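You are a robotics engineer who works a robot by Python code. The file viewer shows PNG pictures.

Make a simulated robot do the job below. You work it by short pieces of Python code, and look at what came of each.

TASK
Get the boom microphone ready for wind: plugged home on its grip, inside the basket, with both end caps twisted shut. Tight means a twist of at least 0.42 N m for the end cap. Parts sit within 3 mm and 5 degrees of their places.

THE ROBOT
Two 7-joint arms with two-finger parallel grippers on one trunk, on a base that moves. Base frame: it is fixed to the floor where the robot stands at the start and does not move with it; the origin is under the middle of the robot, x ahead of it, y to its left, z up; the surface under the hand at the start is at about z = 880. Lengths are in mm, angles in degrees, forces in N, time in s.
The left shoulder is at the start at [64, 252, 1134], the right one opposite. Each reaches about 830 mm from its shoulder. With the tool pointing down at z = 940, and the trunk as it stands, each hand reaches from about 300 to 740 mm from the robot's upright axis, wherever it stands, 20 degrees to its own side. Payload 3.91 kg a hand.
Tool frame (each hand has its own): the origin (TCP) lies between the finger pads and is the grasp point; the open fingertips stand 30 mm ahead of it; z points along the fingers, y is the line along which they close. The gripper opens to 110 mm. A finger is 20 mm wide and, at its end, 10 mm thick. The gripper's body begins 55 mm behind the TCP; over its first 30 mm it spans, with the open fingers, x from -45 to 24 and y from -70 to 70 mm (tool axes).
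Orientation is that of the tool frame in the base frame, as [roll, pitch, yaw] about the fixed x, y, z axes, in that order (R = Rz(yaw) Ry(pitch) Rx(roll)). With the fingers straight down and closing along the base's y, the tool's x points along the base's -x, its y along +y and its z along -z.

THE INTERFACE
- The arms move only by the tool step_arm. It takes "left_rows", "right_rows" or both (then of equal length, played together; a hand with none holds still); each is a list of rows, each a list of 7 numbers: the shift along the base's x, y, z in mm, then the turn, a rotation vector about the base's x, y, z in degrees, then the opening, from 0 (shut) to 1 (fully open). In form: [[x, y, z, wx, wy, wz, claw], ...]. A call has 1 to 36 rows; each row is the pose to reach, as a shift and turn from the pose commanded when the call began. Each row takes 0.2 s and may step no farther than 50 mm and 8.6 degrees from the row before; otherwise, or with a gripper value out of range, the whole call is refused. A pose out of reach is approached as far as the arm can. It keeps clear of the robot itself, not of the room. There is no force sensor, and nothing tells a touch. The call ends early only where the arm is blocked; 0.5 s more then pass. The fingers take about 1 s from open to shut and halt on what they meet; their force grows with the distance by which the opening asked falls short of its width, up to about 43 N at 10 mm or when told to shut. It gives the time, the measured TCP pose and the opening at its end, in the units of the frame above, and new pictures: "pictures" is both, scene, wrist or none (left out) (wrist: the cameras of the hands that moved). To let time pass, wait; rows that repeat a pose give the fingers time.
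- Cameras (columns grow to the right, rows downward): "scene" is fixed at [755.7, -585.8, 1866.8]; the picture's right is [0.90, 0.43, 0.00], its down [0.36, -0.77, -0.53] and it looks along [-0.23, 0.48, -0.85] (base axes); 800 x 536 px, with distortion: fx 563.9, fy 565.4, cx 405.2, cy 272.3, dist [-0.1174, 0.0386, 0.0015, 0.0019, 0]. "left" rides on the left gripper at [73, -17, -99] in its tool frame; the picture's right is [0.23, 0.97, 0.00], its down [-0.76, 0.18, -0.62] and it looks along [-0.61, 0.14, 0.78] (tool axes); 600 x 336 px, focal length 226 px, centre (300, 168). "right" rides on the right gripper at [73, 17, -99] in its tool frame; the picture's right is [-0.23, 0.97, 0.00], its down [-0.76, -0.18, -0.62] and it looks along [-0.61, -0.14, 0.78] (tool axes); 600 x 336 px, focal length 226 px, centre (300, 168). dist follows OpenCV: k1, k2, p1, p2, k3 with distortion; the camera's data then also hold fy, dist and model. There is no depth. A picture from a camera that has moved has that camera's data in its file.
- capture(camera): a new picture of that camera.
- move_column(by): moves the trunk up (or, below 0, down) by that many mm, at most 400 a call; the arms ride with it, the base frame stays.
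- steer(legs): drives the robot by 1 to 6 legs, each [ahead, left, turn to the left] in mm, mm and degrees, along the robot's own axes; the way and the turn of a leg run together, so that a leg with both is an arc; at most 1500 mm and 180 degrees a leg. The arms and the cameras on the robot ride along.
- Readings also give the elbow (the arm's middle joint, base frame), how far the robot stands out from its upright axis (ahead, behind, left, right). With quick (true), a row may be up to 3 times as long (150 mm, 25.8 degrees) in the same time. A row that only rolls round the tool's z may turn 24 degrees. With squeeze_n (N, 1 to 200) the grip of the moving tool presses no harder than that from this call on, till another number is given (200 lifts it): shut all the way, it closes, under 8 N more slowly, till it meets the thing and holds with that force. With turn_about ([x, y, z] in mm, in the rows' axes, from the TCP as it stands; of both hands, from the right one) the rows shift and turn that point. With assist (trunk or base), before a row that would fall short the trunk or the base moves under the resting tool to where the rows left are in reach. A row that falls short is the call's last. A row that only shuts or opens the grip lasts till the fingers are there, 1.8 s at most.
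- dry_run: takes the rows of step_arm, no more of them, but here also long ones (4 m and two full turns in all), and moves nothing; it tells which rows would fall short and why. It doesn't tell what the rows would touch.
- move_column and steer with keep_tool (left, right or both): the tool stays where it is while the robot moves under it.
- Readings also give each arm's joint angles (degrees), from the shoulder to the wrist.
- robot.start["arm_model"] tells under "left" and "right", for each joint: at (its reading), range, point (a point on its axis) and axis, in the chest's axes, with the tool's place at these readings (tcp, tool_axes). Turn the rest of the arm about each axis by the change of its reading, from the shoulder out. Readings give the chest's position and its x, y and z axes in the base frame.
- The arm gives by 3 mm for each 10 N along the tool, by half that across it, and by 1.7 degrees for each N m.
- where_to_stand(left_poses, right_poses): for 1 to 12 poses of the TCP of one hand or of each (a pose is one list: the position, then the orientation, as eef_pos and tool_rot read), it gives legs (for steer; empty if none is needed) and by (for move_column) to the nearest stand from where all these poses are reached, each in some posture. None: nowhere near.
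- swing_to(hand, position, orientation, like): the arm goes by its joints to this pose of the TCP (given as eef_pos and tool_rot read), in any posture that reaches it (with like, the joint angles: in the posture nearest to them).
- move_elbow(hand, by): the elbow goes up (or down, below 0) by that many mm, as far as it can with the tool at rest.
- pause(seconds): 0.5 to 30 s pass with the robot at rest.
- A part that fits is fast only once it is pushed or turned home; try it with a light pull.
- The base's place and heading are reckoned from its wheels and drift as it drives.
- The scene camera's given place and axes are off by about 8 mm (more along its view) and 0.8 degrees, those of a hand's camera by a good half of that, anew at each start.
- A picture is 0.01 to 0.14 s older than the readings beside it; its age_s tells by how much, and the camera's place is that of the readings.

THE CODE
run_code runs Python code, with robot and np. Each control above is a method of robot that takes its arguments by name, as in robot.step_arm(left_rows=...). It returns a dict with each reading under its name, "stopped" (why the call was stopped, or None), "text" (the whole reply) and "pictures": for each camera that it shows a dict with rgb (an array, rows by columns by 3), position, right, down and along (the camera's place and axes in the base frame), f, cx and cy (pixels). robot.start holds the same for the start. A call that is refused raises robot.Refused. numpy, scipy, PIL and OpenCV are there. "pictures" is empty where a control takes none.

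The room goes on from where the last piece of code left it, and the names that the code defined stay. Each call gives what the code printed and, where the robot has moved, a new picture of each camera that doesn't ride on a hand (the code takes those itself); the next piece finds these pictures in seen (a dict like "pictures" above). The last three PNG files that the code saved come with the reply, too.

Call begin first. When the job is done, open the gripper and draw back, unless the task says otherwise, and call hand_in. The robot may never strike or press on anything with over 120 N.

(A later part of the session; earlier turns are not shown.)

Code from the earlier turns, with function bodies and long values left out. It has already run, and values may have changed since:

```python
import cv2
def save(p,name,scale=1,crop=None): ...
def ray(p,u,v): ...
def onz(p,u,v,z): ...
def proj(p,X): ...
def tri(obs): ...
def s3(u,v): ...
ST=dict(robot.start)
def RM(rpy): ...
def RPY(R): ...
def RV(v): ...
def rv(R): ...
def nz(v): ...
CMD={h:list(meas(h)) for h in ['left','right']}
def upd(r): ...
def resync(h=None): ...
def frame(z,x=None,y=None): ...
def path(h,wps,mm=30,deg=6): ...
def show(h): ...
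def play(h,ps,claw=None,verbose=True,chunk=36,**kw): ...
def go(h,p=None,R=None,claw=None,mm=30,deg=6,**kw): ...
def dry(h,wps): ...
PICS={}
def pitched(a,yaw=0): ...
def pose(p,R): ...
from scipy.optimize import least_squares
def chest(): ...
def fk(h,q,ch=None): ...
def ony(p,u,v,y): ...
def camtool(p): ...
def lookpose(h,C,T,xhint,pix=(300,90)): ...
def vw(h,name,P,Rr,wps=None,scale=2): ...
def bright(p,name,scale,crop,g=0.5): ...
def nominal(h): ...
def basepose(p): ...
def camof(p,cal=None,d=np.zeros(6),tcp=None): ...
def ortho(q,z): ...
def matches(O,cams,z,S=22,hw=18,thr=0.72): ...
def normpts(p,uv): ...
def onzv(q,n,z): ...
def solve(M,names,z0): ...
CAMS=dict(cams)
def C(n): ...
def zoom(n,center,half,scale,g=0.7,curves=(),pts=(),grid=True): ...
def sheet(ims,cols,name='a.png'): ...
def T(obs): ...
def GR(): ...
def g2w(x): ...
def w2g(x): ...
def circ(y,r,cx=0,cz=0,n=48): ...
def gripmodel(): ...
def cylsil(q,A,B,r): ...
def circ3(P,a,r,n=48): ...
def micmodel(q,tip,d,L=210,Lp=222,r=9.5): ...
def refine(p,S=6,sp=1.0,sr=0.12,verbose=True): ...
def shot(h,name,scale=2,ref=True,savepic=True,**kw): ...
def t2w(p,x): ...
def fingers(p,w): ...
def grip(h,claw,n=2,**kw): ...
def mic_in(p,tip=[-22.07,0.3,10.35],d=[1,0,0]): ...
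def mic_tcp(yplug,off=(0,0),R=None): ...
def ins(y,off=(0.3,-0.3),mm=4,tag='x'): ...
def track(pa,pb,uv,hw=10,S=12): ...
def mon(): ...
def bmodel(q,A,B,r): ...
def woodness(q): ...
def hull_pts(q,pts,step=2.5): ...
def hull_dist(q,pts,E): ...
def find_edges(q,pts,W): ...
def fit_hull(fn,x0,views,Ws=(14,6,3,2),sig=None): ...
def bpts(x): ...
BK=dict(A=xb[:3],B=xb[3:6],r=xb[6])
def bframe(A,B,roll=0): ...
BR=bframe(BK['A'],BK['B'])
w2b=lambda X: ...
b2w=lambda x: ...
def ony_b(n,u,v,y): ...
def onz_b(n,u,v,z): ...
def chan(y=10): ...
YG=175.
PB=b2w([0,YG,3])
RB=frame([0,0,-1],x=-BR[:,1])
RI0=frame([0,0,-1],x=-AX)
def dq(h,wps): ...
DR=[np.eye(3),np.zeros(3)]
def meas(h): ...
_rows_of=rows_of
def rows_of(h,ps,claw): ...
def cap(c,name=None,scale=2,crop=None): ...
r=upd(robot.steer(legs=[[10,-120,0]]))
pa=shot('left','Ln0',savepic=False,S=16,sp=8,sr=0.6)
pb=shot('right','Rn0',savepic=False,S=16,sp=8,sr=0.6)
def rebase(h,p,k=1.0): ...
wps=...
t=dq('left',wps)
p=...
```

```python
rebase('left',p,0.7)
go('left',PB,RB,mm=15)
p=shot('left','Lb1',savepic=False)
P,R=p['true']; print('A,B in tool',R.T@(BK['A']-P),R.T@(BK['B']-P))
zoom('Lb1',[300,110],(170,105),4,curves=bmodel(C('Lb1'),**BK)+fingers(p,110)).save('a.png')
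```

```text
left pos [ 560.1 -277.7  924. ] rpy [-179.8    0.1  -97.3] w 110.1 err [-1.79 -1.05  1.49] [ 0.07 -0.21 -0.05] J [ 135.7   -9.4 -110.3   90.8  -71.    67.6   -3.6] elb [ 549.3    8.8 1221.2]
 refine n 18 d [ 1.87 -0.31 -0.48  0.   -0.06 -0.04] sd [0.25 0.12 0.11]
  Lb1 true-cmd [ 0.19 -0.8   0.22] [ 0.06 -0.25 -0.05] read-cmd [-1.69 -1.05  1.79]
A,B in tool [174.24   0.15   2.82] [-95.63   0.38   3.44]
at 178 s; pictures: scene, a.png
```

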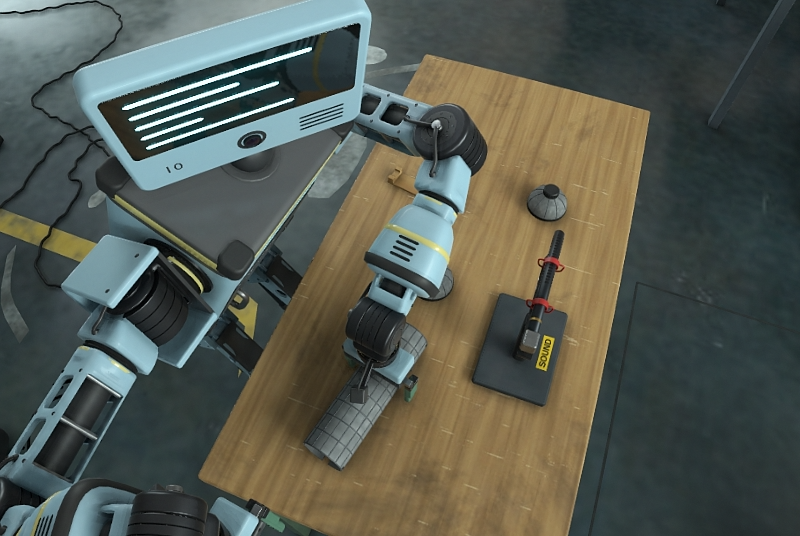

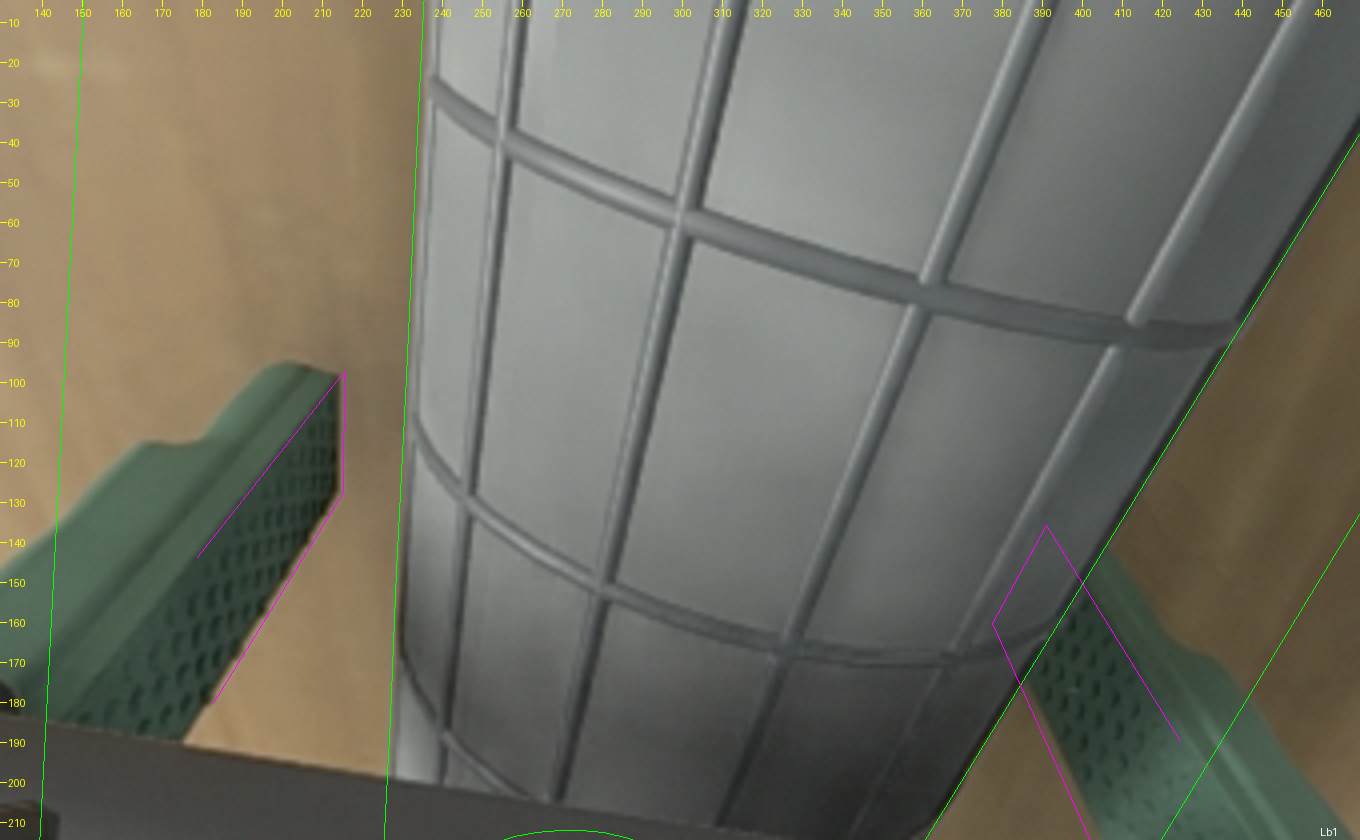

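```python
uv0=np.array([(300,58),(362,78),(413,87),(280,152),(327,166),(255,39),(247,130),(367,168),(241,187)],float)
def on_cyl(q,uv,r=39.8):
    o,d=ray(q,*uv); o=w2b(o); d=d@BR; a=d[0]**2+d[2]**2; b=o[0]*d[0]+o[2]*d[2]; c=o[0]**2+o[2]**2-r*r
    return o+d*(-b-np.sqrt(b*b-a*c))/a
XB=np.array([on_cyl(C('Lb1'),uv) for uv in uv0]); print(np.c_[XB,np.degrees(np.arctan2(XB[:,0],XB[:,2]))])
P,R=PICS['Lb1']['true']; BT0=(R.T@(BK['A']-P),R.T@BR)
qtool=camof(PICS['Lb1'],tcp=(np.zeros(3),np.eye(3)))
def gradimg(p):
    g=np.log(p['rgb'].astype(np.float32).mean(2)+5); gx=cv2.Sobel(g,cv2.CV_32F,1,0); gy=cv2.Sobel(g,cv2.CV_32F,0,1)
    return {'rgb':cv2.GaussianBlur(np.sqrt(np.sqrt(gx*gx+gy*gy)),(0,0),1.2)}
def basket_inhand(p,refp=None):
    a=gradimg(refp or PICS['Lb1']); b=gradimg(p)
    tr=np.array([track(a,b,uv,12,10) for uv in uv0]); ok=(tr[:,2]>0.6)&(tr[:,0]<50)
    c0=np.array([0,YG,0])
    def poseof(d): Rr=BT0[1]@RV(d[3:]); return BT0[0]+BT0[1]@(c0+d[:3])-Rr@c0,Rr
    def f(d):
        t,Rr=poseof(d); r=((proj(qtool,t+XB[ok]@Rr.T)-(uv0+tr[:,:2])[ok])/0.3).ravel()
        return np.r_[np.sign(r)*np.sqrt(np.log1p(r*r)),d/[1,2,2,2,3,1]]
    s=least_squares(f,np.zeros(6)); print(' shifts',np.round(tr[:,:2],1).tolist(),'\n basket shift (b frame)',s.x)
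    return poseof(s.x)
grip('left',0.0,3,squeeze_n=30)
p=shot('left','Lb2',savepic=False); BT=basket_inhand(p)
go('left',PB+[0,0,20],mm=5,verbose=False)
go('left',PB+[0,0,110],mm=20)
p=shot('left','Lb3',savepic=False); BT=basket_inhand(p)
sheet([zoom(n,[320,110],(120,105),3) for n in ['Lb2','Lb3']],2)
```

```text
[[ 15.84 119.3   36.51  23.46]
 [ -0.69 119.53  39.79  -1.  ]
 [-16.74 119.36  36.11 -24.88]
 [ 15.71 149.48  36.57  23.25]
 [ -0.59 149.17  39.8   -0.85]
 [ 28.98 119.41  27.28  46.73]
 [ 28.58 148.92  27.69  45.91]
 [-15.82 149.05  36.52 -23.42]
 [ 28.69 177.99  27.58  46.13]]
left pos [ 560.2 -277.7  924.4] rpy [-179.8    0.1  -97.3] w 78.7 err [-1.69 -1.05  1.89] [ 0.07 -0.21 -0.05] J [ 135.7   -9.3 -110.3   90.8  -71.    67.6   -3.6] elb [ 549.3    8.8 1221.2]
 refine n 40 d [ 2.11 -0.37 -0.62  0.01  0.02  0.02] sd [0.15 0.08 0.07]
  Lb2 true-cmd [ 0.45 -0.81  0.19] [ 0.07 -0.16  0.01] read-cmd [-1.69 -1.05  1.89]
 shifts [[-0.2, -0.4], [-0.1, -0.3], [-0.2, -0.6], [-0.3, -0.4], [-0.1, -0.5], [-0.1, -0.4], [-0.1, -0.2], [-0.1, -0.8], [0.1, 0.6]] 
 basket shift (b frame) [ 0.13 -0.13 -0.2  -0.08 -0.2   0.05]
left pos [ 560.2 -278.8 1033.3] rpy [-179.8    0.   -97.3] w 43.8 err [-1.69 -2.15  0.79] [-0.03 -0.2  -0.05] J [ 143.8   -6.7 -101.    88.5  -62.7   77.9   -7. ] elb [ 532.2   26.8 1274.2]
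 refine n 145 d [ 1.67  0.38  0.72 -0.02 -0.    0.  ] sd [0.14 0.14 0.08]
  Lb3 true-cmd [-0.68 -1.52  1.  ] [-0.11 -0.2  -0.02] read-cmd [-1.69 -2.25  0.99]
 shifts [[7.3, 4.6], [99.0, 99.0], [-5.0, -0.9], [2.2, -0.3], [99.0, 99.0], [99.0, 99.0], [-7.6, -8.9], [99.0, 99.0], [-7.0, -0.6]] 
 basket shift (b frame) [ 1.13 -1.41  0.01  0.57  4.46  0.33]
at 184 s; pictures: scene, a.png
```

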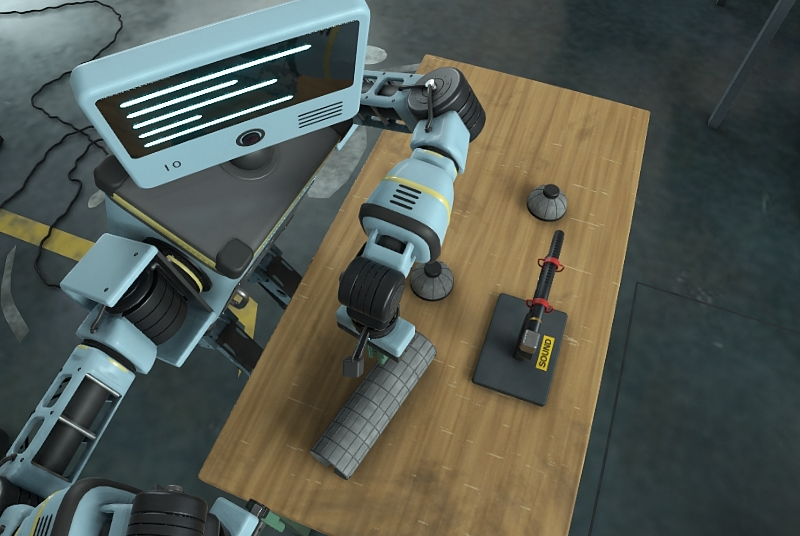

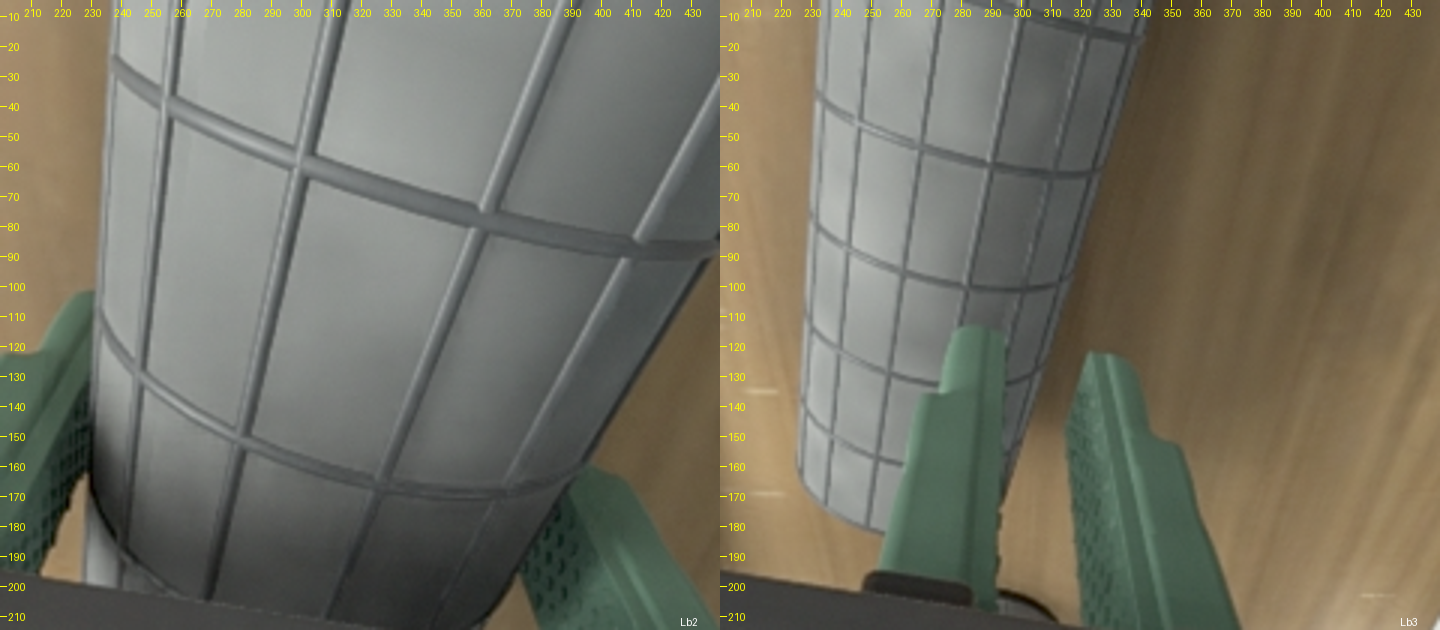

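```python
grip('left',1.0,3)
upd(robot.pause(seconds=2))
p=shot('left','Lb4')
PICS['S2']=cap('scene'); 
sheet([zoom('S1',[372,395],(80,85),5),zoom('S2',[372,395],(80,85),5)],2)
```

```text
left pos [ 560.2 -278.8 1033.5] rpy [-179.8    0.   -97.3] w 109.9 err [-1.69 -2.15  0.99] [-0.03 -0.2  -0.05] J [ 143.8   -6.7 -100.9   88.5  -62.7   77.9   -7. ] elb [ 532.2   26.8 1274.2]
 refine n 117 d [ 1.64  0.27  0.73  0.02 -0.01  0.  ] sd [0.16 0.16 0.08]
  Lb4 true-cmd [-0.71 -1.58  1.01] [-0.07 -0.21 -0.02] read-cmd [-1.69 -2.15  0.99]
at 189 s; pictures: scene, Lb4.png, a.png
```

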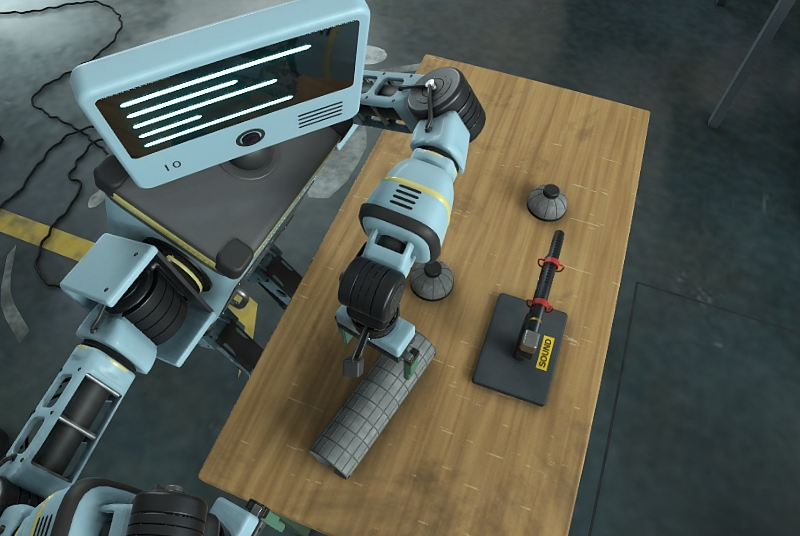

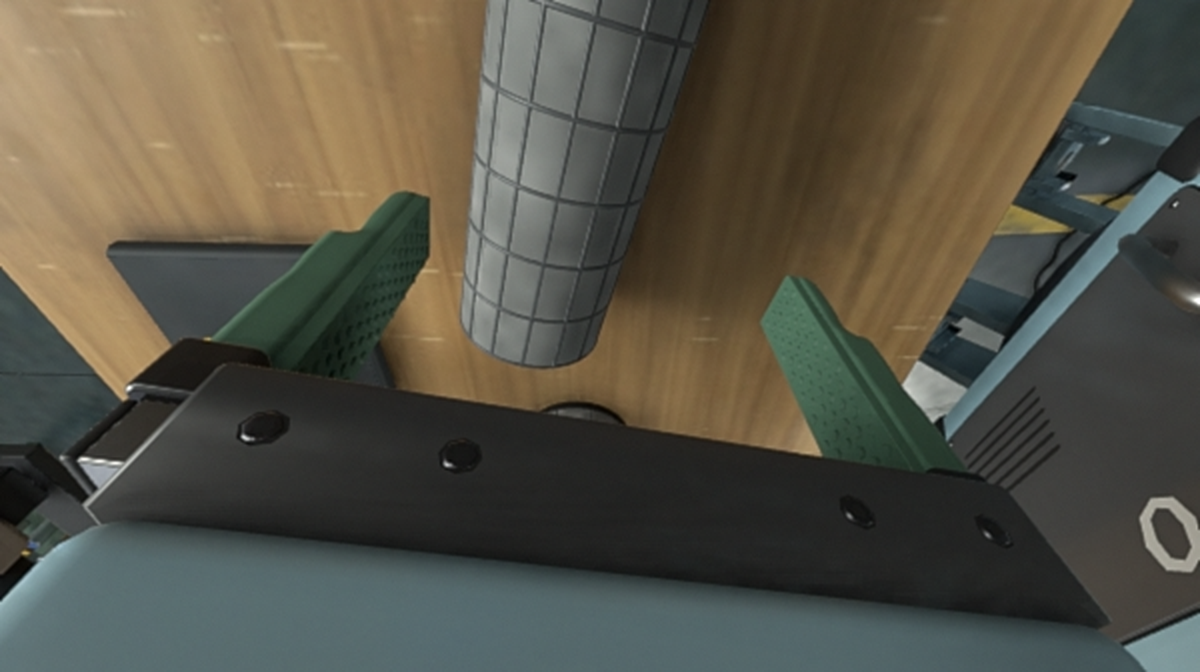

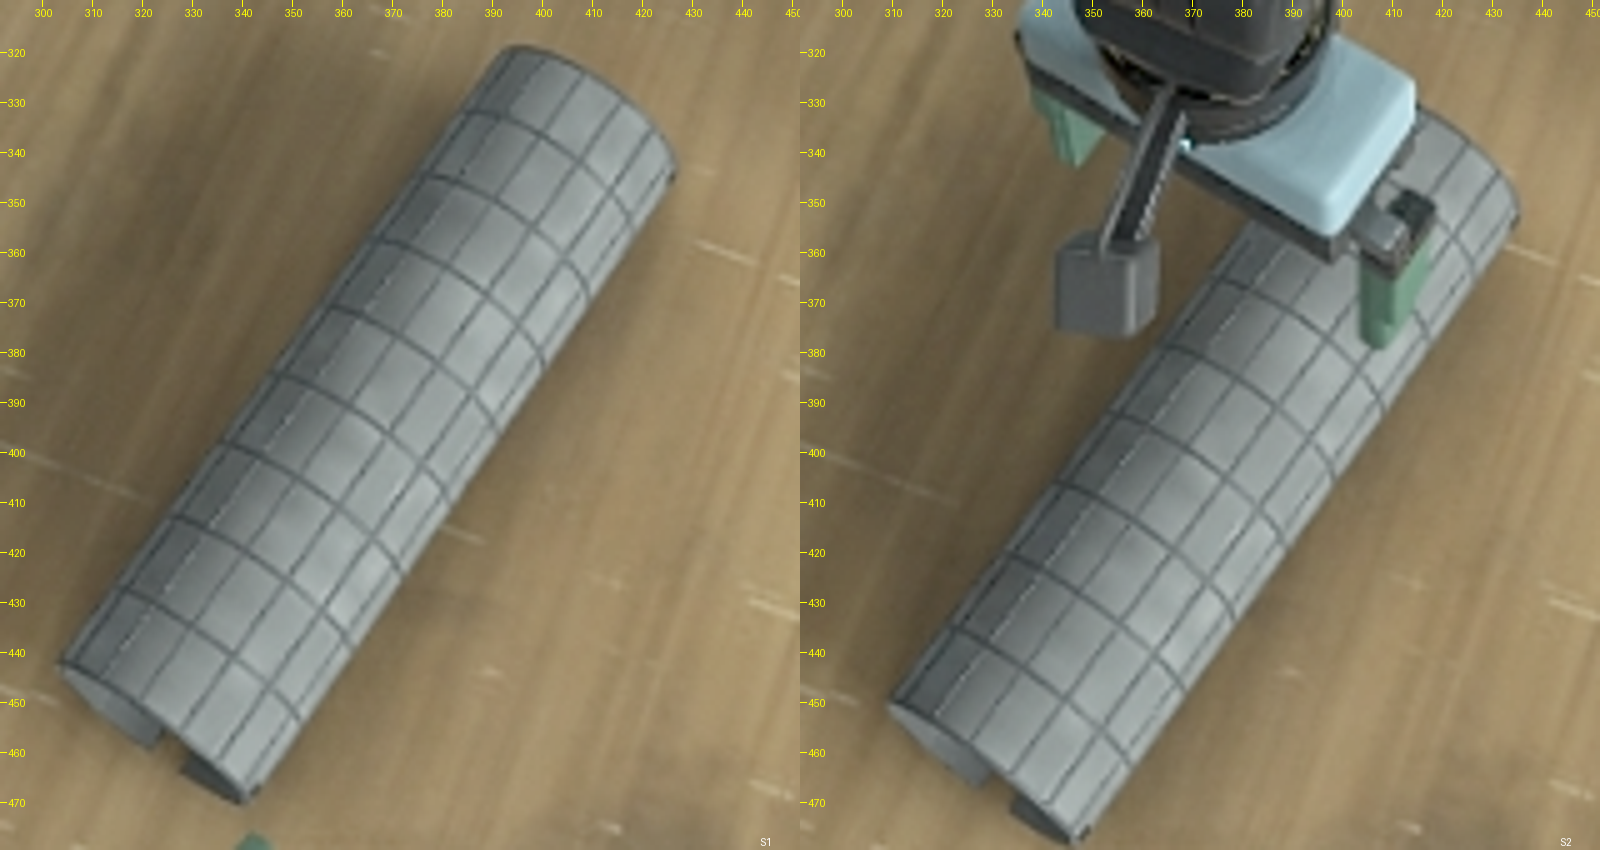

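```python
CAMS['S2']=CAMS['S1'].copy(); CAMS['S2']['rgb']=PICS['S2']['rgb']; CAMS['S2'].pop('wood',None)
rebase('left',p,0.5)
go('left',[590,-230,1060],frame([0,0,-1],x=[1,-0.6,0]))
p=shot('left','Lb5')
def bpts2(x): 
    A=np.array([x[0],x[1],919.55]); B=A+269.9*np.array([np.sin(np.radians(x[2])),np.cos(np.radians(x[2])),0]); return A,B
xb=fit_hull(lambda x:bpts(np.r_[(*bpts2(x),[39.9])]),[555,-460,9],['Lb4','Lb5','S2'])
BK['A'],BK['B']=bpts2(xb); BR=bframe(BK['A'],BK['B']); print(BK)
RB=frame([0,0,-1],x=-BR[:,1])
for YG in [135,145]:
    PB=b2w([0,YG,0]); print(YG,PB,dq('left',[(PB+[0,40,110],RB),(PB+[0,0,90],RB),(PB,RB),(PB+[0,0,60],RB),(PB+[0,100,140],RB)])[:160])
sheet([zoom(n,b2w([0,170,0]),(120,100),3,curves=bmodel(C(n),**BK)) for n in ['Lb4','Lb5']],2)
```

```text
left pos [ 589.8 -229.1 1061.2] rpy [-180.    -0.1  -30.9] w 109.9 err [-0.2  0.9  1.2] [-0.05 -0.09  0.06] J [ 153.8   -0.7 -110.    90.9  -51.8   73.    48.5] elb [ 511.6   59.7 1321.8]
 refine n 193 d [ 0.32 -0.11  0.08 -0.01 -0.09 -0.05] sd [0.18 0.11 0.1 ]
  Lb5 true-cmd [0.25 1.36 1.2 ] [-0.06 -0.19 -0.17] read-cmd [-0.4  1.3  1.3]
fit [ 554.61 -457.95    8.73] {'Lb4': (169, 0.0, 0.25), 'Lb5': (251, 0.0, 0.01), 'S2': (140, 0.0, 0.01)}
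{'A': array([ 554.61, -457.95,  919.55]), 'B': array([ 595.56, -191.17,  919.55]), 'r': np.float64(39.89138033553573)}
135 [ 575.09 -324.51  919.55] every row is in reach
145 [ 576.61 -314.63  919.55] every row is in reach
at 192 s; pictures: scene, Lb5.png, a.png
```

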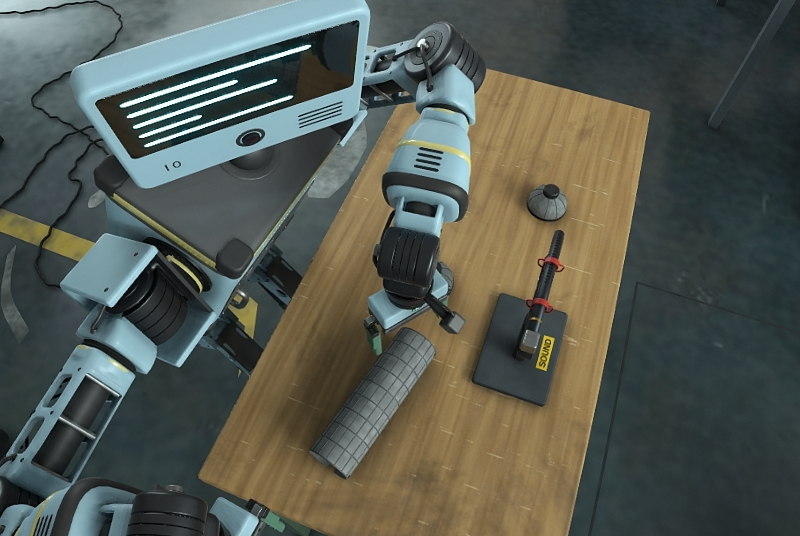

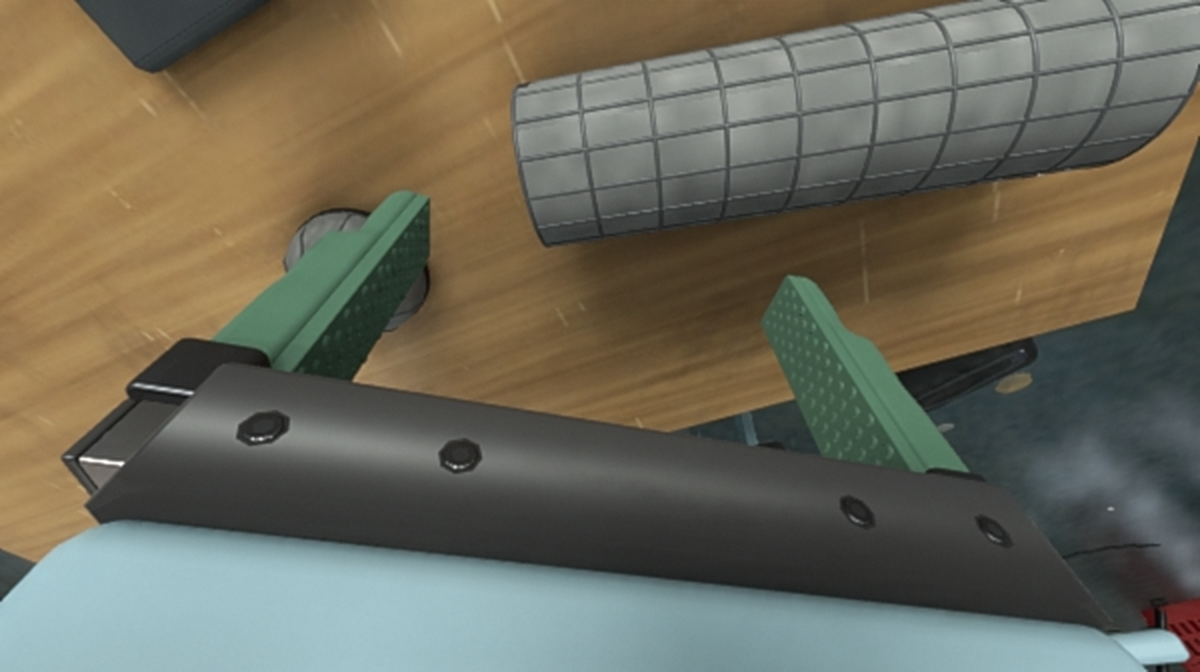

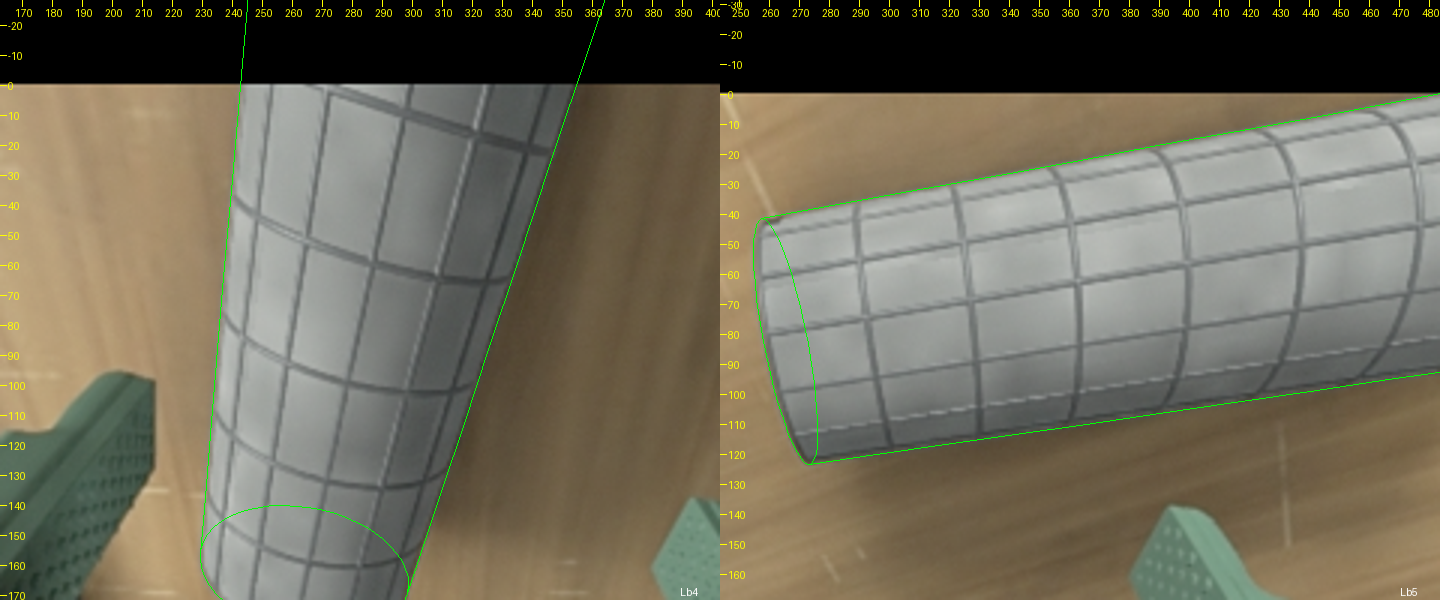

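```python
YG=135.; PB=b2w([0,YG,-2])
play('left',path('left',[(PB+[0,40,120],RB),(PB+[0,0,90],RB)]))
p=shot('left','Lb6',savepic=False); rebase('left',p,0.7)
go('left',PB,RB,mm=15)
p=shot('left','Lb7',savepic=False)
P,R=p['true']; print('A,B in tool',R.T@(BK['A']-P),R.T@(BK['B']-P))
zoom('Lb7',[300,110],(170,105),4,curves=bmodel(C('Lb7'),**BK)[:2]+fingers(p,110)).save('a.png')
```

```text
left pos [ 576.3 -324.2 1009. ] rpy [-179.9    0.3  -98.6] w 109.9 err [1.21 0.31 1.45] [ 0.28 -0.14  0.13] J [123.9 -14.3 -85.1  75.8 -84.6  95.   -7.5] elb [ 550.4  -16.7 1170.5]
 refine n 87 d [ 1.44 -0.05 -0.33 -0.03  0.08 -0.05] sd [0.15 0.15 0.07]
  Lb6 true-cmd [1.55 1.19 1.13] [ 0.1  -0.06  0.11] read-cmd [1.21 0.71 1.55]
left pos [ 573.8 -324.6  916.7] rpy [-179.9    0.3  -98.6] w 109.9 err [-1.29 -0.09 -0.85] [ 0.28 -0.14  0.13] J [115.8 -14.2 -92.8  77.1 -90.9  87.5  -6.7] elb [ 554.9  -17.  1122.7]
 refine n 18 d [ 2.09 -0.71  0.45  0.01 -0.05  0.  ] sd [0.23 0.13 0.13]
  Lb7 true-cmd [ 0.04 -0.45 -0.72] [ 0.12 -0.1   0.12] read-cmd [-1.49 -0.19 -0.85]
A,B in tool [134.55   0.39  -3.03] [-135.35   -0.19   -2.41]
at 199 s; pictures: scene, a.png
```

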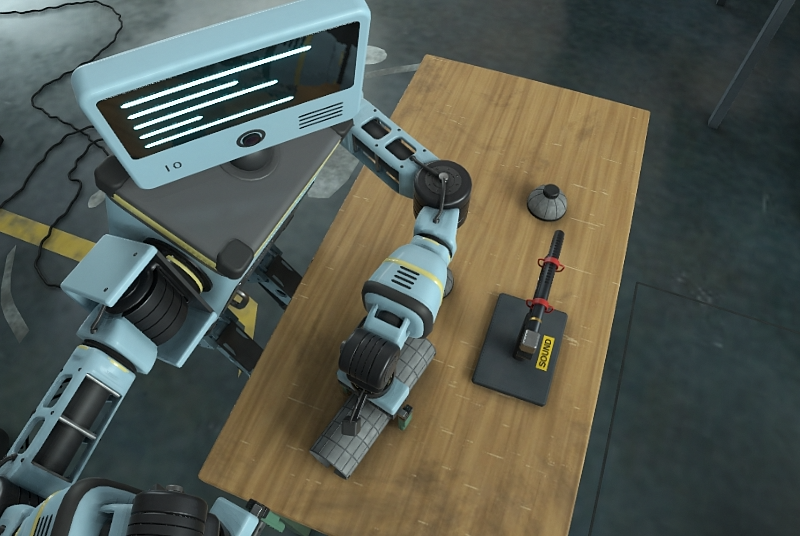

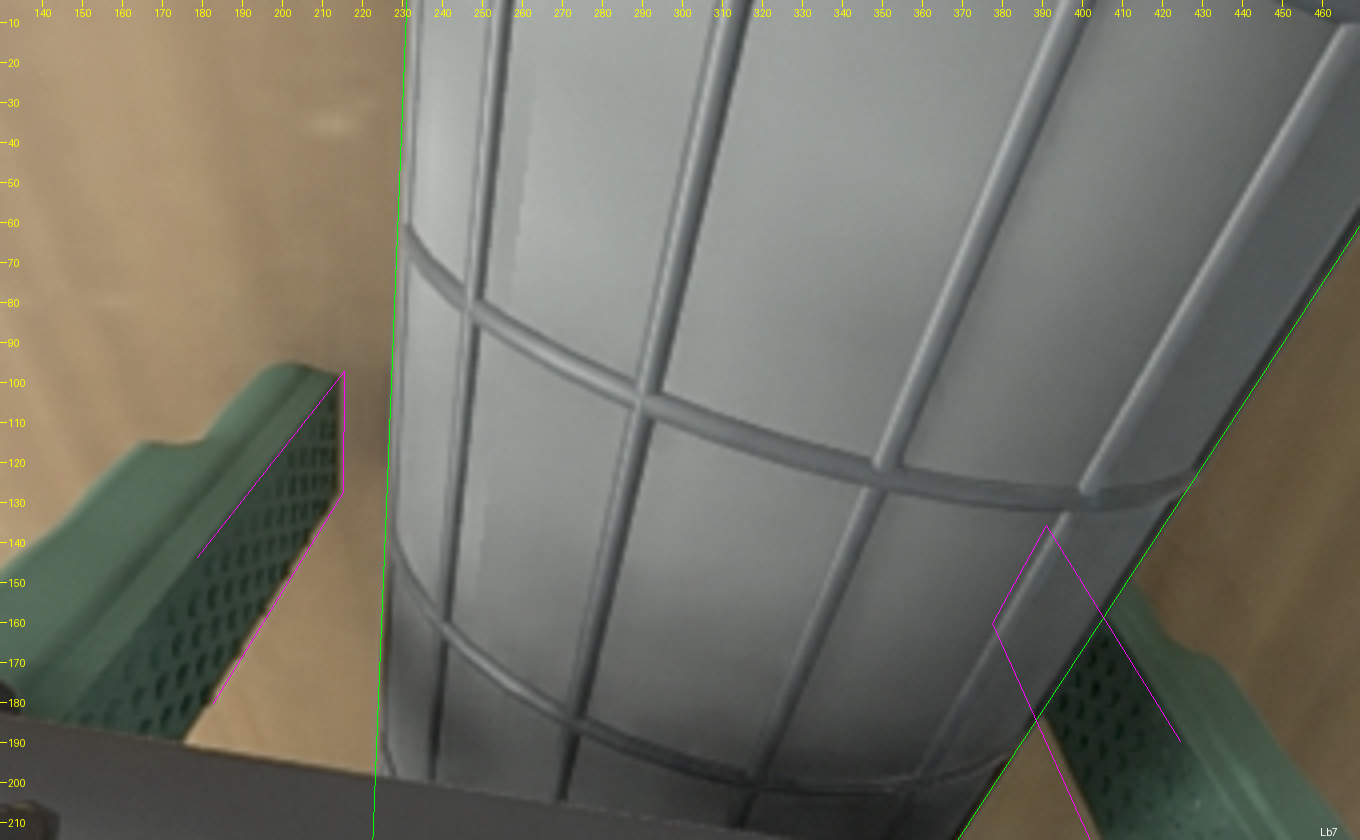

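```python
uv0=np.array([(291,104),(350,122),(402,129),(247,81),(241,160),(273,185),(320,199)],float)
XB=np.array([on_cyl(C('Lb7'),uv) for uv in uv0]); print(np.c_[XB,np.degrees(np.arctan2(XB[:,0],XB[:,2]))])
P,R=PICS['Lb7']['true']; BT0=(R.T@(BK['A']-P),R.T@BR)
def bih(p): return basket_inhand(p,PICS['Lb7'])
grip('left',0.0,3,squeeze_n=200)
p=shot('left','Lb8',savepic=False); BT=bih(p)
go('left',PB+[0,0,4.5],mm=2)
for i in range(3):
    p=shot('left','Lb9',savepic=False); BT=bih(p); print(ST['left_gripper_width'],ST['clock'])
    upd(robot.pause(seconds=1))
sheet([zoom(n,[320,110],(120,105),3) for n in ['Lb8','Lb9']],2)
```

```text
[[ 15.92  89.91  36.48  23.58]
 [ -0.07  89.73  39.8   -0.11]
 [-16.7   89.92  36.13 -24.81]
 [ 29.31  90.04  26.92  47.44]
 [ 28.8  118.84  27.47  46.36]
 [ 15.89 119.94  36.49  23.54]
 [ -0.7  119.51  39.79  -1.  ]]
left pos [ 573.7 -324.7  916.7] rpy [-179.9    0.2  -98.6] w 78.6 err [-1.39 -0.19 -0.85] [ 0.18 -0.13  0.13] J [115.7 -14.2 -92.7  77.1 -90.9  87.5  -6.7] elb [ 554.9  -17.  1122.7]
 refine n 34 d [ 2.08 -0.61  0.49 -0.04 -0.02 -0.01] sd [0.17 0.08 0.07]
  Lb8 true-cmd [ 0.1  -0.35 -0.68] [ 0.08 -0.06  0.12] read-cmd [-1.39 -0.19 -0.85]
 shifts [[1.1, 0.1], [1.2, 0.1], [0.7, -0.2], [0.9, 0.1], [1.1, 0.5], [0.9, 0.2], [0.8, -0.1]] 
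 basket shift (b frame) [-0.12  0.09 -0.02  0.15 -0.3   0.  ]
left pos [ 572.4 -325.8  922.4] rpy [-179.9    0.2  -98.6] w 78.6 err [-2.69 -1.29  0.35] [ 0.18 -0.13  0.13] J [116.1 -14.2 -92.3  77.2 -90.6  87.8  -6.6] elb [ 554.1  -16.8 1123.6]
 refine n 32 d [ 2.14 -0.58  0.22 -0.05  0.    0.05] sd [0.17 0.08 0.08]
  Lb9 true-cmd [-0.29 -0.7  -0.78] [ 0.08 -0.06  0.16] read-cmd [-2.39 -1.09  0.15]
 shifts [[1.1, 0.1], [1.2, 0.1], [0.8, -0.2], [0.9, 0.1], [1.0, 0.6], [0.8, 0.1], [0.8, -0.2]] 
 basket shift (b frame) [-0.14 -0.03 -0.11 -0.02 -0.27  0.  ]
78.6 202.4
 refine n 39 d [ 2.14 -0.45  0.18 -0.04  0.    0.04] sd [0.15 0.08 0.06]
  Lb9 true-cmd [-0.25 -0.56 -0.82] [ 0.09 -0.06  0.16] read-cmd [-2.39 -1.09  0.15]
 shifts [[1.1, 0.1], [1.2, 0.1], [0.7, -0.2], [0.9, 0.1], [1.1, 0.6], [0.8, -0.0], [0.6, -0.2]] 
 basket shift (b frame) [-0.13 -0.05 -0.14 -0.05 -0.26 -0.02]
78.6 203.9
 refine n 37 d [ 2.13 -0.52  0.22 -0.08  0.    0.06] sd [0.16 0.08 0.07]
  Lb9 true-cmd [-0.25 -0.63 -0.78] [ 0.05 -0.05  0.17] read-cmd [-2.39 -1.09  0.15]
 shifts [[1.1, 0.1], [1.1, 0.1], [0.8, -0.2], [0.9, 0.1], [1.1, 0.5], [0.8, 0.1], [0.7, -0.1]] 
 basket shift (b frame) [-0.14  0.01 -0.05  0.05 -0.23 -0.01]
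78.6 205.4
at 206 s; pictures: scene, a.png
```

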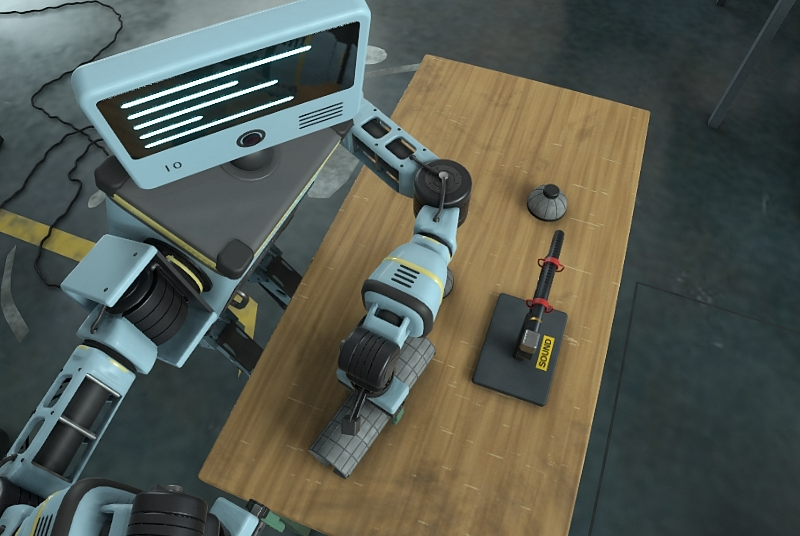

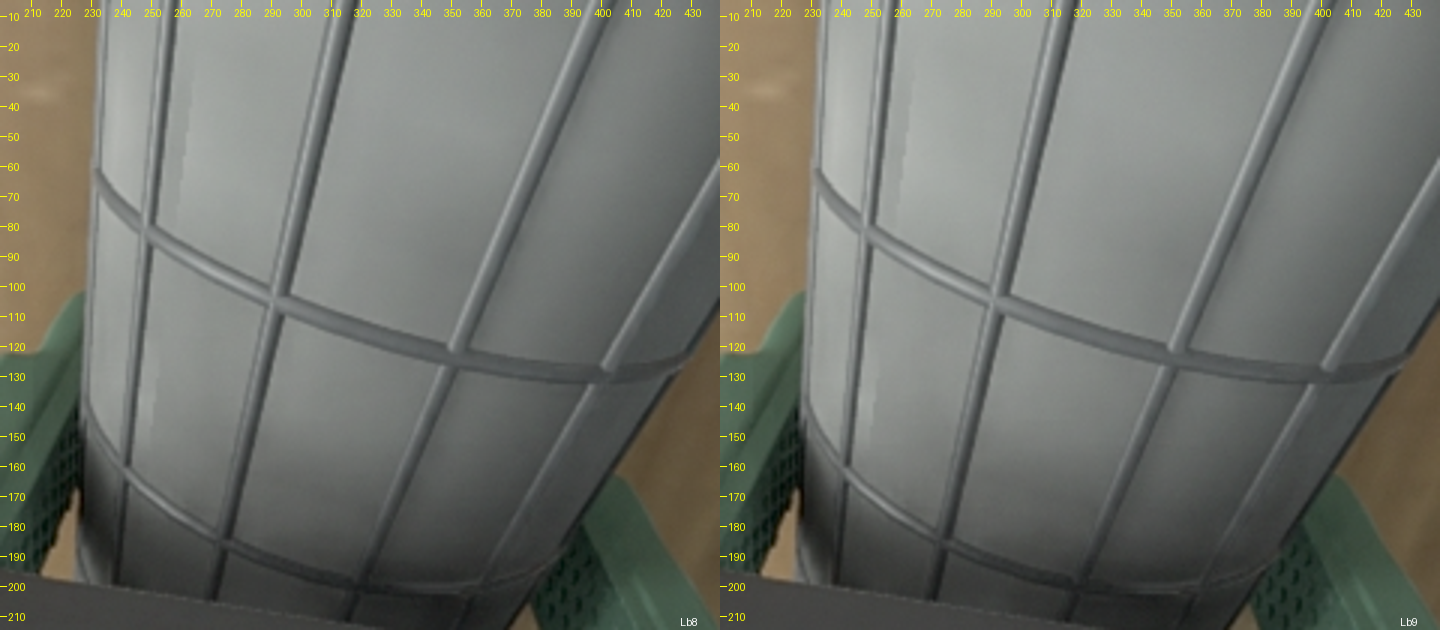

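```python
def bcheck(tag='Lb9'):
    p=shot('left',tag,savepic=False); bt=bih(p)
    dev=np.linalg.norm(rv(bt[1]@BT0[1].T)); print('  width',ST['left_gripper_width'],'dev',dev)
    return p,bt,(dev<1.5 and ST['left_gripper_width']>77)
for dz,dy,mm in [(12,0,4),(30,0,6),(60,10,8),(100,30,10)]:
    go('left',PB+[0,dy,dz],mm=mm,verbose=False)
    p,BT,ok=bcheck()
    if not ok: break
show('left')
```

```text
refine n 27 d [ 1.8  -0.61 -0.19 -0.04  0.02 -0.04] sd [0.22 0.1  0.1 ]
  Lb9 true-cmd [-0.11 -0.81 -1.63] [ 0.1  -0.08  0.12] read-cmd [-1.59 -0.49 -1.95]
 shifts [[1.1, 0.1], [1.2, 0.1], [0.7, -0.2], [0.9, 0.1], [1.1, 0.6], [0.9, 0.2], [0.9, -0.0]] 
 basket shift (b frame) [-0.14  0.07 -0.02  0.14 -0.3   0.02]
  width 78.6 dev 0.3293215723729185
 refine n 50 d [ 2.73 -0.45  0.24 -0.05  0.06 -0.05] sd [0.14 0.09 0.06]
  Lb9 true-cmd [-1.11 -1.33  0.07] [ 0.1  -0.01  0.14] read-cmd [-3.19 -1.89  0.55]
 shifts [[1.1, 0.1], [0.9, 0.1], [0.7, -0.1], [0.8, 0.1], [1.1, 0.7], [0.8, 0.1], [0.4, -0.3]] 
 basket shift (b frame) [-0.2  -0.01 -0.12 -0.01 -0.15  0.03]
  width 78.6 dev 0.15032534267162226
 refine n 55 d [ 1.54 -0.98 -0.5  -0.05  0.06  0.03] sd [0.17 0.13 0.08]
  Lb9 true-cmd [ 1.   -0.45 -1.06] [ 0.08 -0.02  0.18] read-cmd [-0.19 -0.09  0.15]
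 shifts [[1.1, 0.1], [0.8, 0.1], [0.8, -0.1], [0.8, 0.1], [1.0, 0.5], [0.7, 0.0], [0.4, -0.1]] 
 basket shift (b frame) [-0.23  0.   -0.05  0.03 -0.07  0.03]
  width 78.6 dev 0.08335754329642803
 refine n 72 d [ 0.73 -0.89 -0.12 -0.06  0.03  0.09] sd [0.18 0.18 0.09]
  Lb9 true-cmd [-1.74 -1.02  0.22] [ 0.05 -0.04  0.18] read-cmd [-1.89 -0.09  1.55]
 shifts [[1.1, 0.1], [0.7, 0.1], [0.9, -0.0], [0.8, 0.1], [1.0, 0.5], [0.7, -0.1], [0.7, -0.2]] 
 basket shift (b frame) [-0.31 -0.08 -0.13 -0.11  0.03  0.07]
  width 78.6 dev 0.13182780992982132
left pos [ 573.2 -294.6 1019.1] rpy [-179.9    0.2  -98.6] w 78.6 err [-1.89 -0.09  1.55] [ 0.18 -0.13  0.13] J [124.4  -9.1 -84.1  83.  -83.6  95.7  -5.3] elb [ 559.5   13.6 1174.4]
at 213 s; pictures: scene
```

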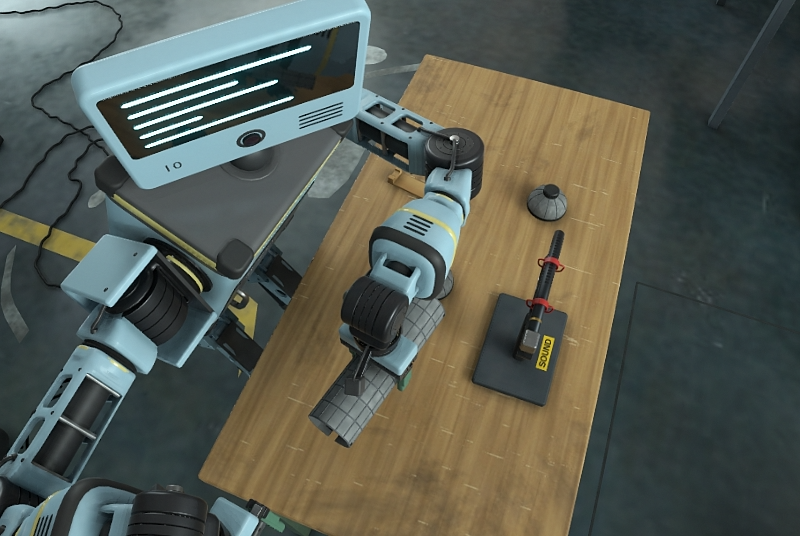

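```python
BT=(BT0[0]+BT0[1]@np.array([-0.2,0,-0.1]),BT0[1]@RV([0,-0.1,0]))
def bask_tcp(yA,dx=0,dz=0,rot=(0,0,0),pivot=10):
    Rb=GR()@RV(rot); o=g2w([dx,yA+pivot,dz])-Rb@np.array([0,pivot,0]); R=Rb@BT[1].T
    return o-R@BT[0],R
def bask_world(p,bt=None):
    bt=bt or BT; P,R=p['true']; return P+R@bt[0],R@bt[1]
def bask_report(p,bt=None):
    o,Rb=bask_world(p,bt); print('  basket A',w2g(o),'B',w2g(o+Rb[:,1]*270),'rot',rv(GR().T@Rb)); return w2g(o)
Ps,Rs=bask_tcp(88)
wps=[([590,-100,1040],None),([610,Ps[1]+5,1054],Rs),(Ps+[0,5,0],Rs),(Ps,Rs)]
t=dq('left',wps+[bask_tcp(-195)]); print(t)
if 'every' in t:
    for w in wps:
        go('left',*w,mm=14,deg=2,verbose=False)
        p,bt,ok=bcheck()
        if not ok: break
    show('left'); bask_report(p)
```

```text
every row is in reach
 refine n 48 d [ 0.41 -0.98 -0.26  0.06 -0.1   0.02] sd [0.41 0.26 0.17]
  Lb9 true-cmd [-1.8  -0.2  -0.61] [ 0.08 -0.12  0.09] read-cmd [-2.  -0.2  0.1]
 shifts [[1.0, 0.1], [0.7, 0.1], [0.6, 0.1], [0.8, 0.1], [0.9, 0.5], [0.6, -0.2], [0.4, -0.1]] 
 basket shift (b frame) [-0.23  0.03 -0.15 -0.02  0.02 -0.03]
  width 78.6 dev 0.03990213512321898
 refine n 34 d [ 0.03 -0.   -0.74 -0.02 -0.14  0.08] sd [0.45 0.29 0.19]
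  Lb9 true-cmd [-0.08  0.82 -1.97] [ 0.04  0.1  -0.09] read-cmd [-0.5  0.2 -0.6]
 shifts [[1.3, 0.5], [2.0, 0.3], [1.0, 0.2], [0.7, 0.1], [0.9, 0.1], [0.2, 0.7], [-0.3, -0.0]] 
 basket shift (b frame) [ 0.04 -0.21 -0.09 -0.26 -0.45 -0.12]
  width 78.6 dev 0.5357876076365802
 refine n 95 d [ 0.63  0.45  0.13  0.03 -0.1   0.11] sd [0.22 0.29 0.23]
  Lb9 true-cmd [ 0.2   0.86 -0.79] [ 0.04  0.12 -0.1 ] read-cmd [-0.16 -0.3  -0.48]
 shifts [[1.3, 0.5], [1.6, 0.2], [1.0, -0.1], [0.8, 0.1], [0.9, 0.0], [0.1, 0.7], [-0.4, -0.4]] 
 basket shift (b frame) [ 0.02 -0.31 -0.31 -0.42 -0.57 -0.03]
  width 78.6 dev 0.7075120187059517
 refine n 53 d [ 0.98  0.34 -0.38  0.07 -0.09  0.04] sd [0.32 0.36 0.55]
  Lb9 true-cmd [-1.25  0.81 -1.86] [ 0.07  0.14 -0.11] read-cmd [-2.36 -0.4  -1.08]
 shifts [[1.3, 0.5], [1.8, 0.1], [1.1, -0.1], [0.7, 0.1], [0.9, 0.1], [0.2, 0.8], [-0.5, -0.2]] 
 basket shift (b frame) [ 0.02 -0.3  -0.18 -0.34 -0.58 -0.02]
  width 78.6 dev 0.6718815017029701
left pos [ 743.9  203.4 1052.3] rpy [179.7   0.2 -85.3] w 78.6 err [-2.36 -0.4  -1.08] [ 0.04  0.29 -0.25] J [123.4  50.2 -79.4  80.2 -88.8 105.8 -54.1] elb [ 477.1  330.3 1159.3]
  basket A [-1.43 88.91 -2.05] B [ -0.91 358.91  -1.68] rot [ 0.08  0.13 -0.11]
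at 226 s; pictures: scene
```

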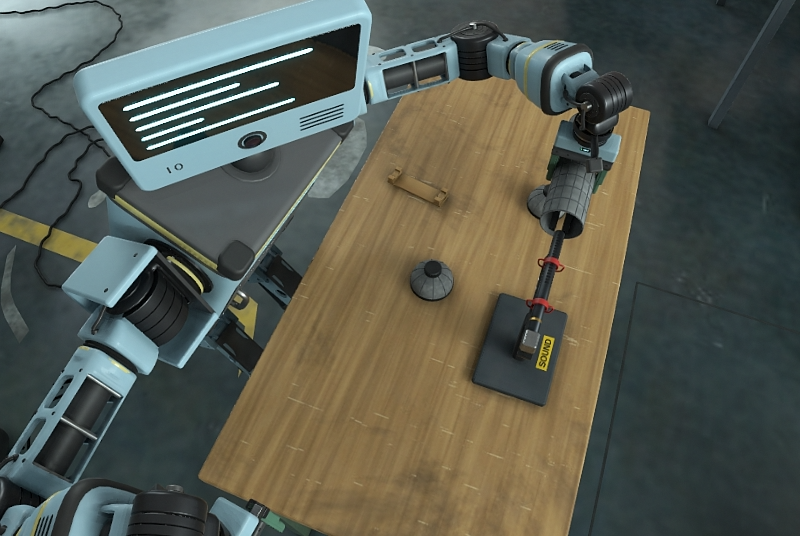

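```python
rebase('left',p,0.7)
go('left',*bask_tcp(48),mm=8,verbose=False)
pl,bt,ok=bcheck('Lc0'); bask_report(pl)
def bmodel_w(q,p,bt=None):
    o,Rb=bask_world(p,bt); W=lambda x:o+np.array(x,float)@Rb.T
    cs=cylsil(q,o,o+Rb[:,1]*270,39.9)+[circ3(o,Rb[:,1],39.9)]
    for s in(1,-1):
        cs.append(W([[s*6,10,-26],[s*18,10,-26],[s*18,10,-34],[s*6,10,-38]])); cs.append(W([[s*6,10,-27.7],[s*12.5,10,-27.7],[s*12.5,10,-35]])); cs.append(W([[s*6,0,-39.5],[s*6,10,-39.5]]))
    return [(c,(255,0,255)) for c in cs]
P,Rr=lookpose('right',[585,-20,1062],g2w([0,45,-10]),[0,0,-1],pix=(300,80)); print(P,Rr[:,2])
vw('right','Rc0',P,Rr,wps=[([600,-300,1150],pitched(30)),([640,-100,1130],pitched(55))])
zoom('Rc0',g2w([0,60,-5]),(160,70),5,g=0.6,curves=bmodel_w(C('Rc0'),pl)+gripmodel()).save('a.png')
```

```text
refine n 43 d [ 0.28 -0.01  0.15  0.05  0.05  0.02] sd [0.41 0.39 0.65]
  Lc0 true-cmd [ 0.31  1.14 -0.18] [ 0.04  0.17 -0.14] read-cmd [0.47 1.06 0.42]
 shifts [[1.3, 0.5], [1.9, 0.2], [1.2, 0.1], [0.7, 0.1], [0.9, 0.1], [0.2, 0.7], [-0.6, -0.3]] 
 basket shift (b frame) [-0.01 -0.35 -0.17 -0.4  -0.51 -0.03]
  width 78.6 dev 0.6539819109935875
  basket A [ 0.09 49.1  -0.31] B [  0.73 319.1   -0.05] rot [ 0.05  0.16 -0.14]
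[ 703.3     0.7  1092.79] [ 0.88  0.31 -0.37]
right pos [ 702.     3.5 1093. ] rpy [ 176.    68.2 -165.3] w 110.0 err [-1.3   2.8   0.21] [ 0.02 -0.05 -0.19] J [ 134.7   -4.3 -100.4   98.4 -144.7   75.4  -79.3] elb [ 552.5 -358.  1227.6]
 cam in cmd [ 74.09  16.92 -98.37]  tcp err now [-1.2   0.3  -0.49]
at 234 s; pictures: scene, Rc0.png, a.png
```

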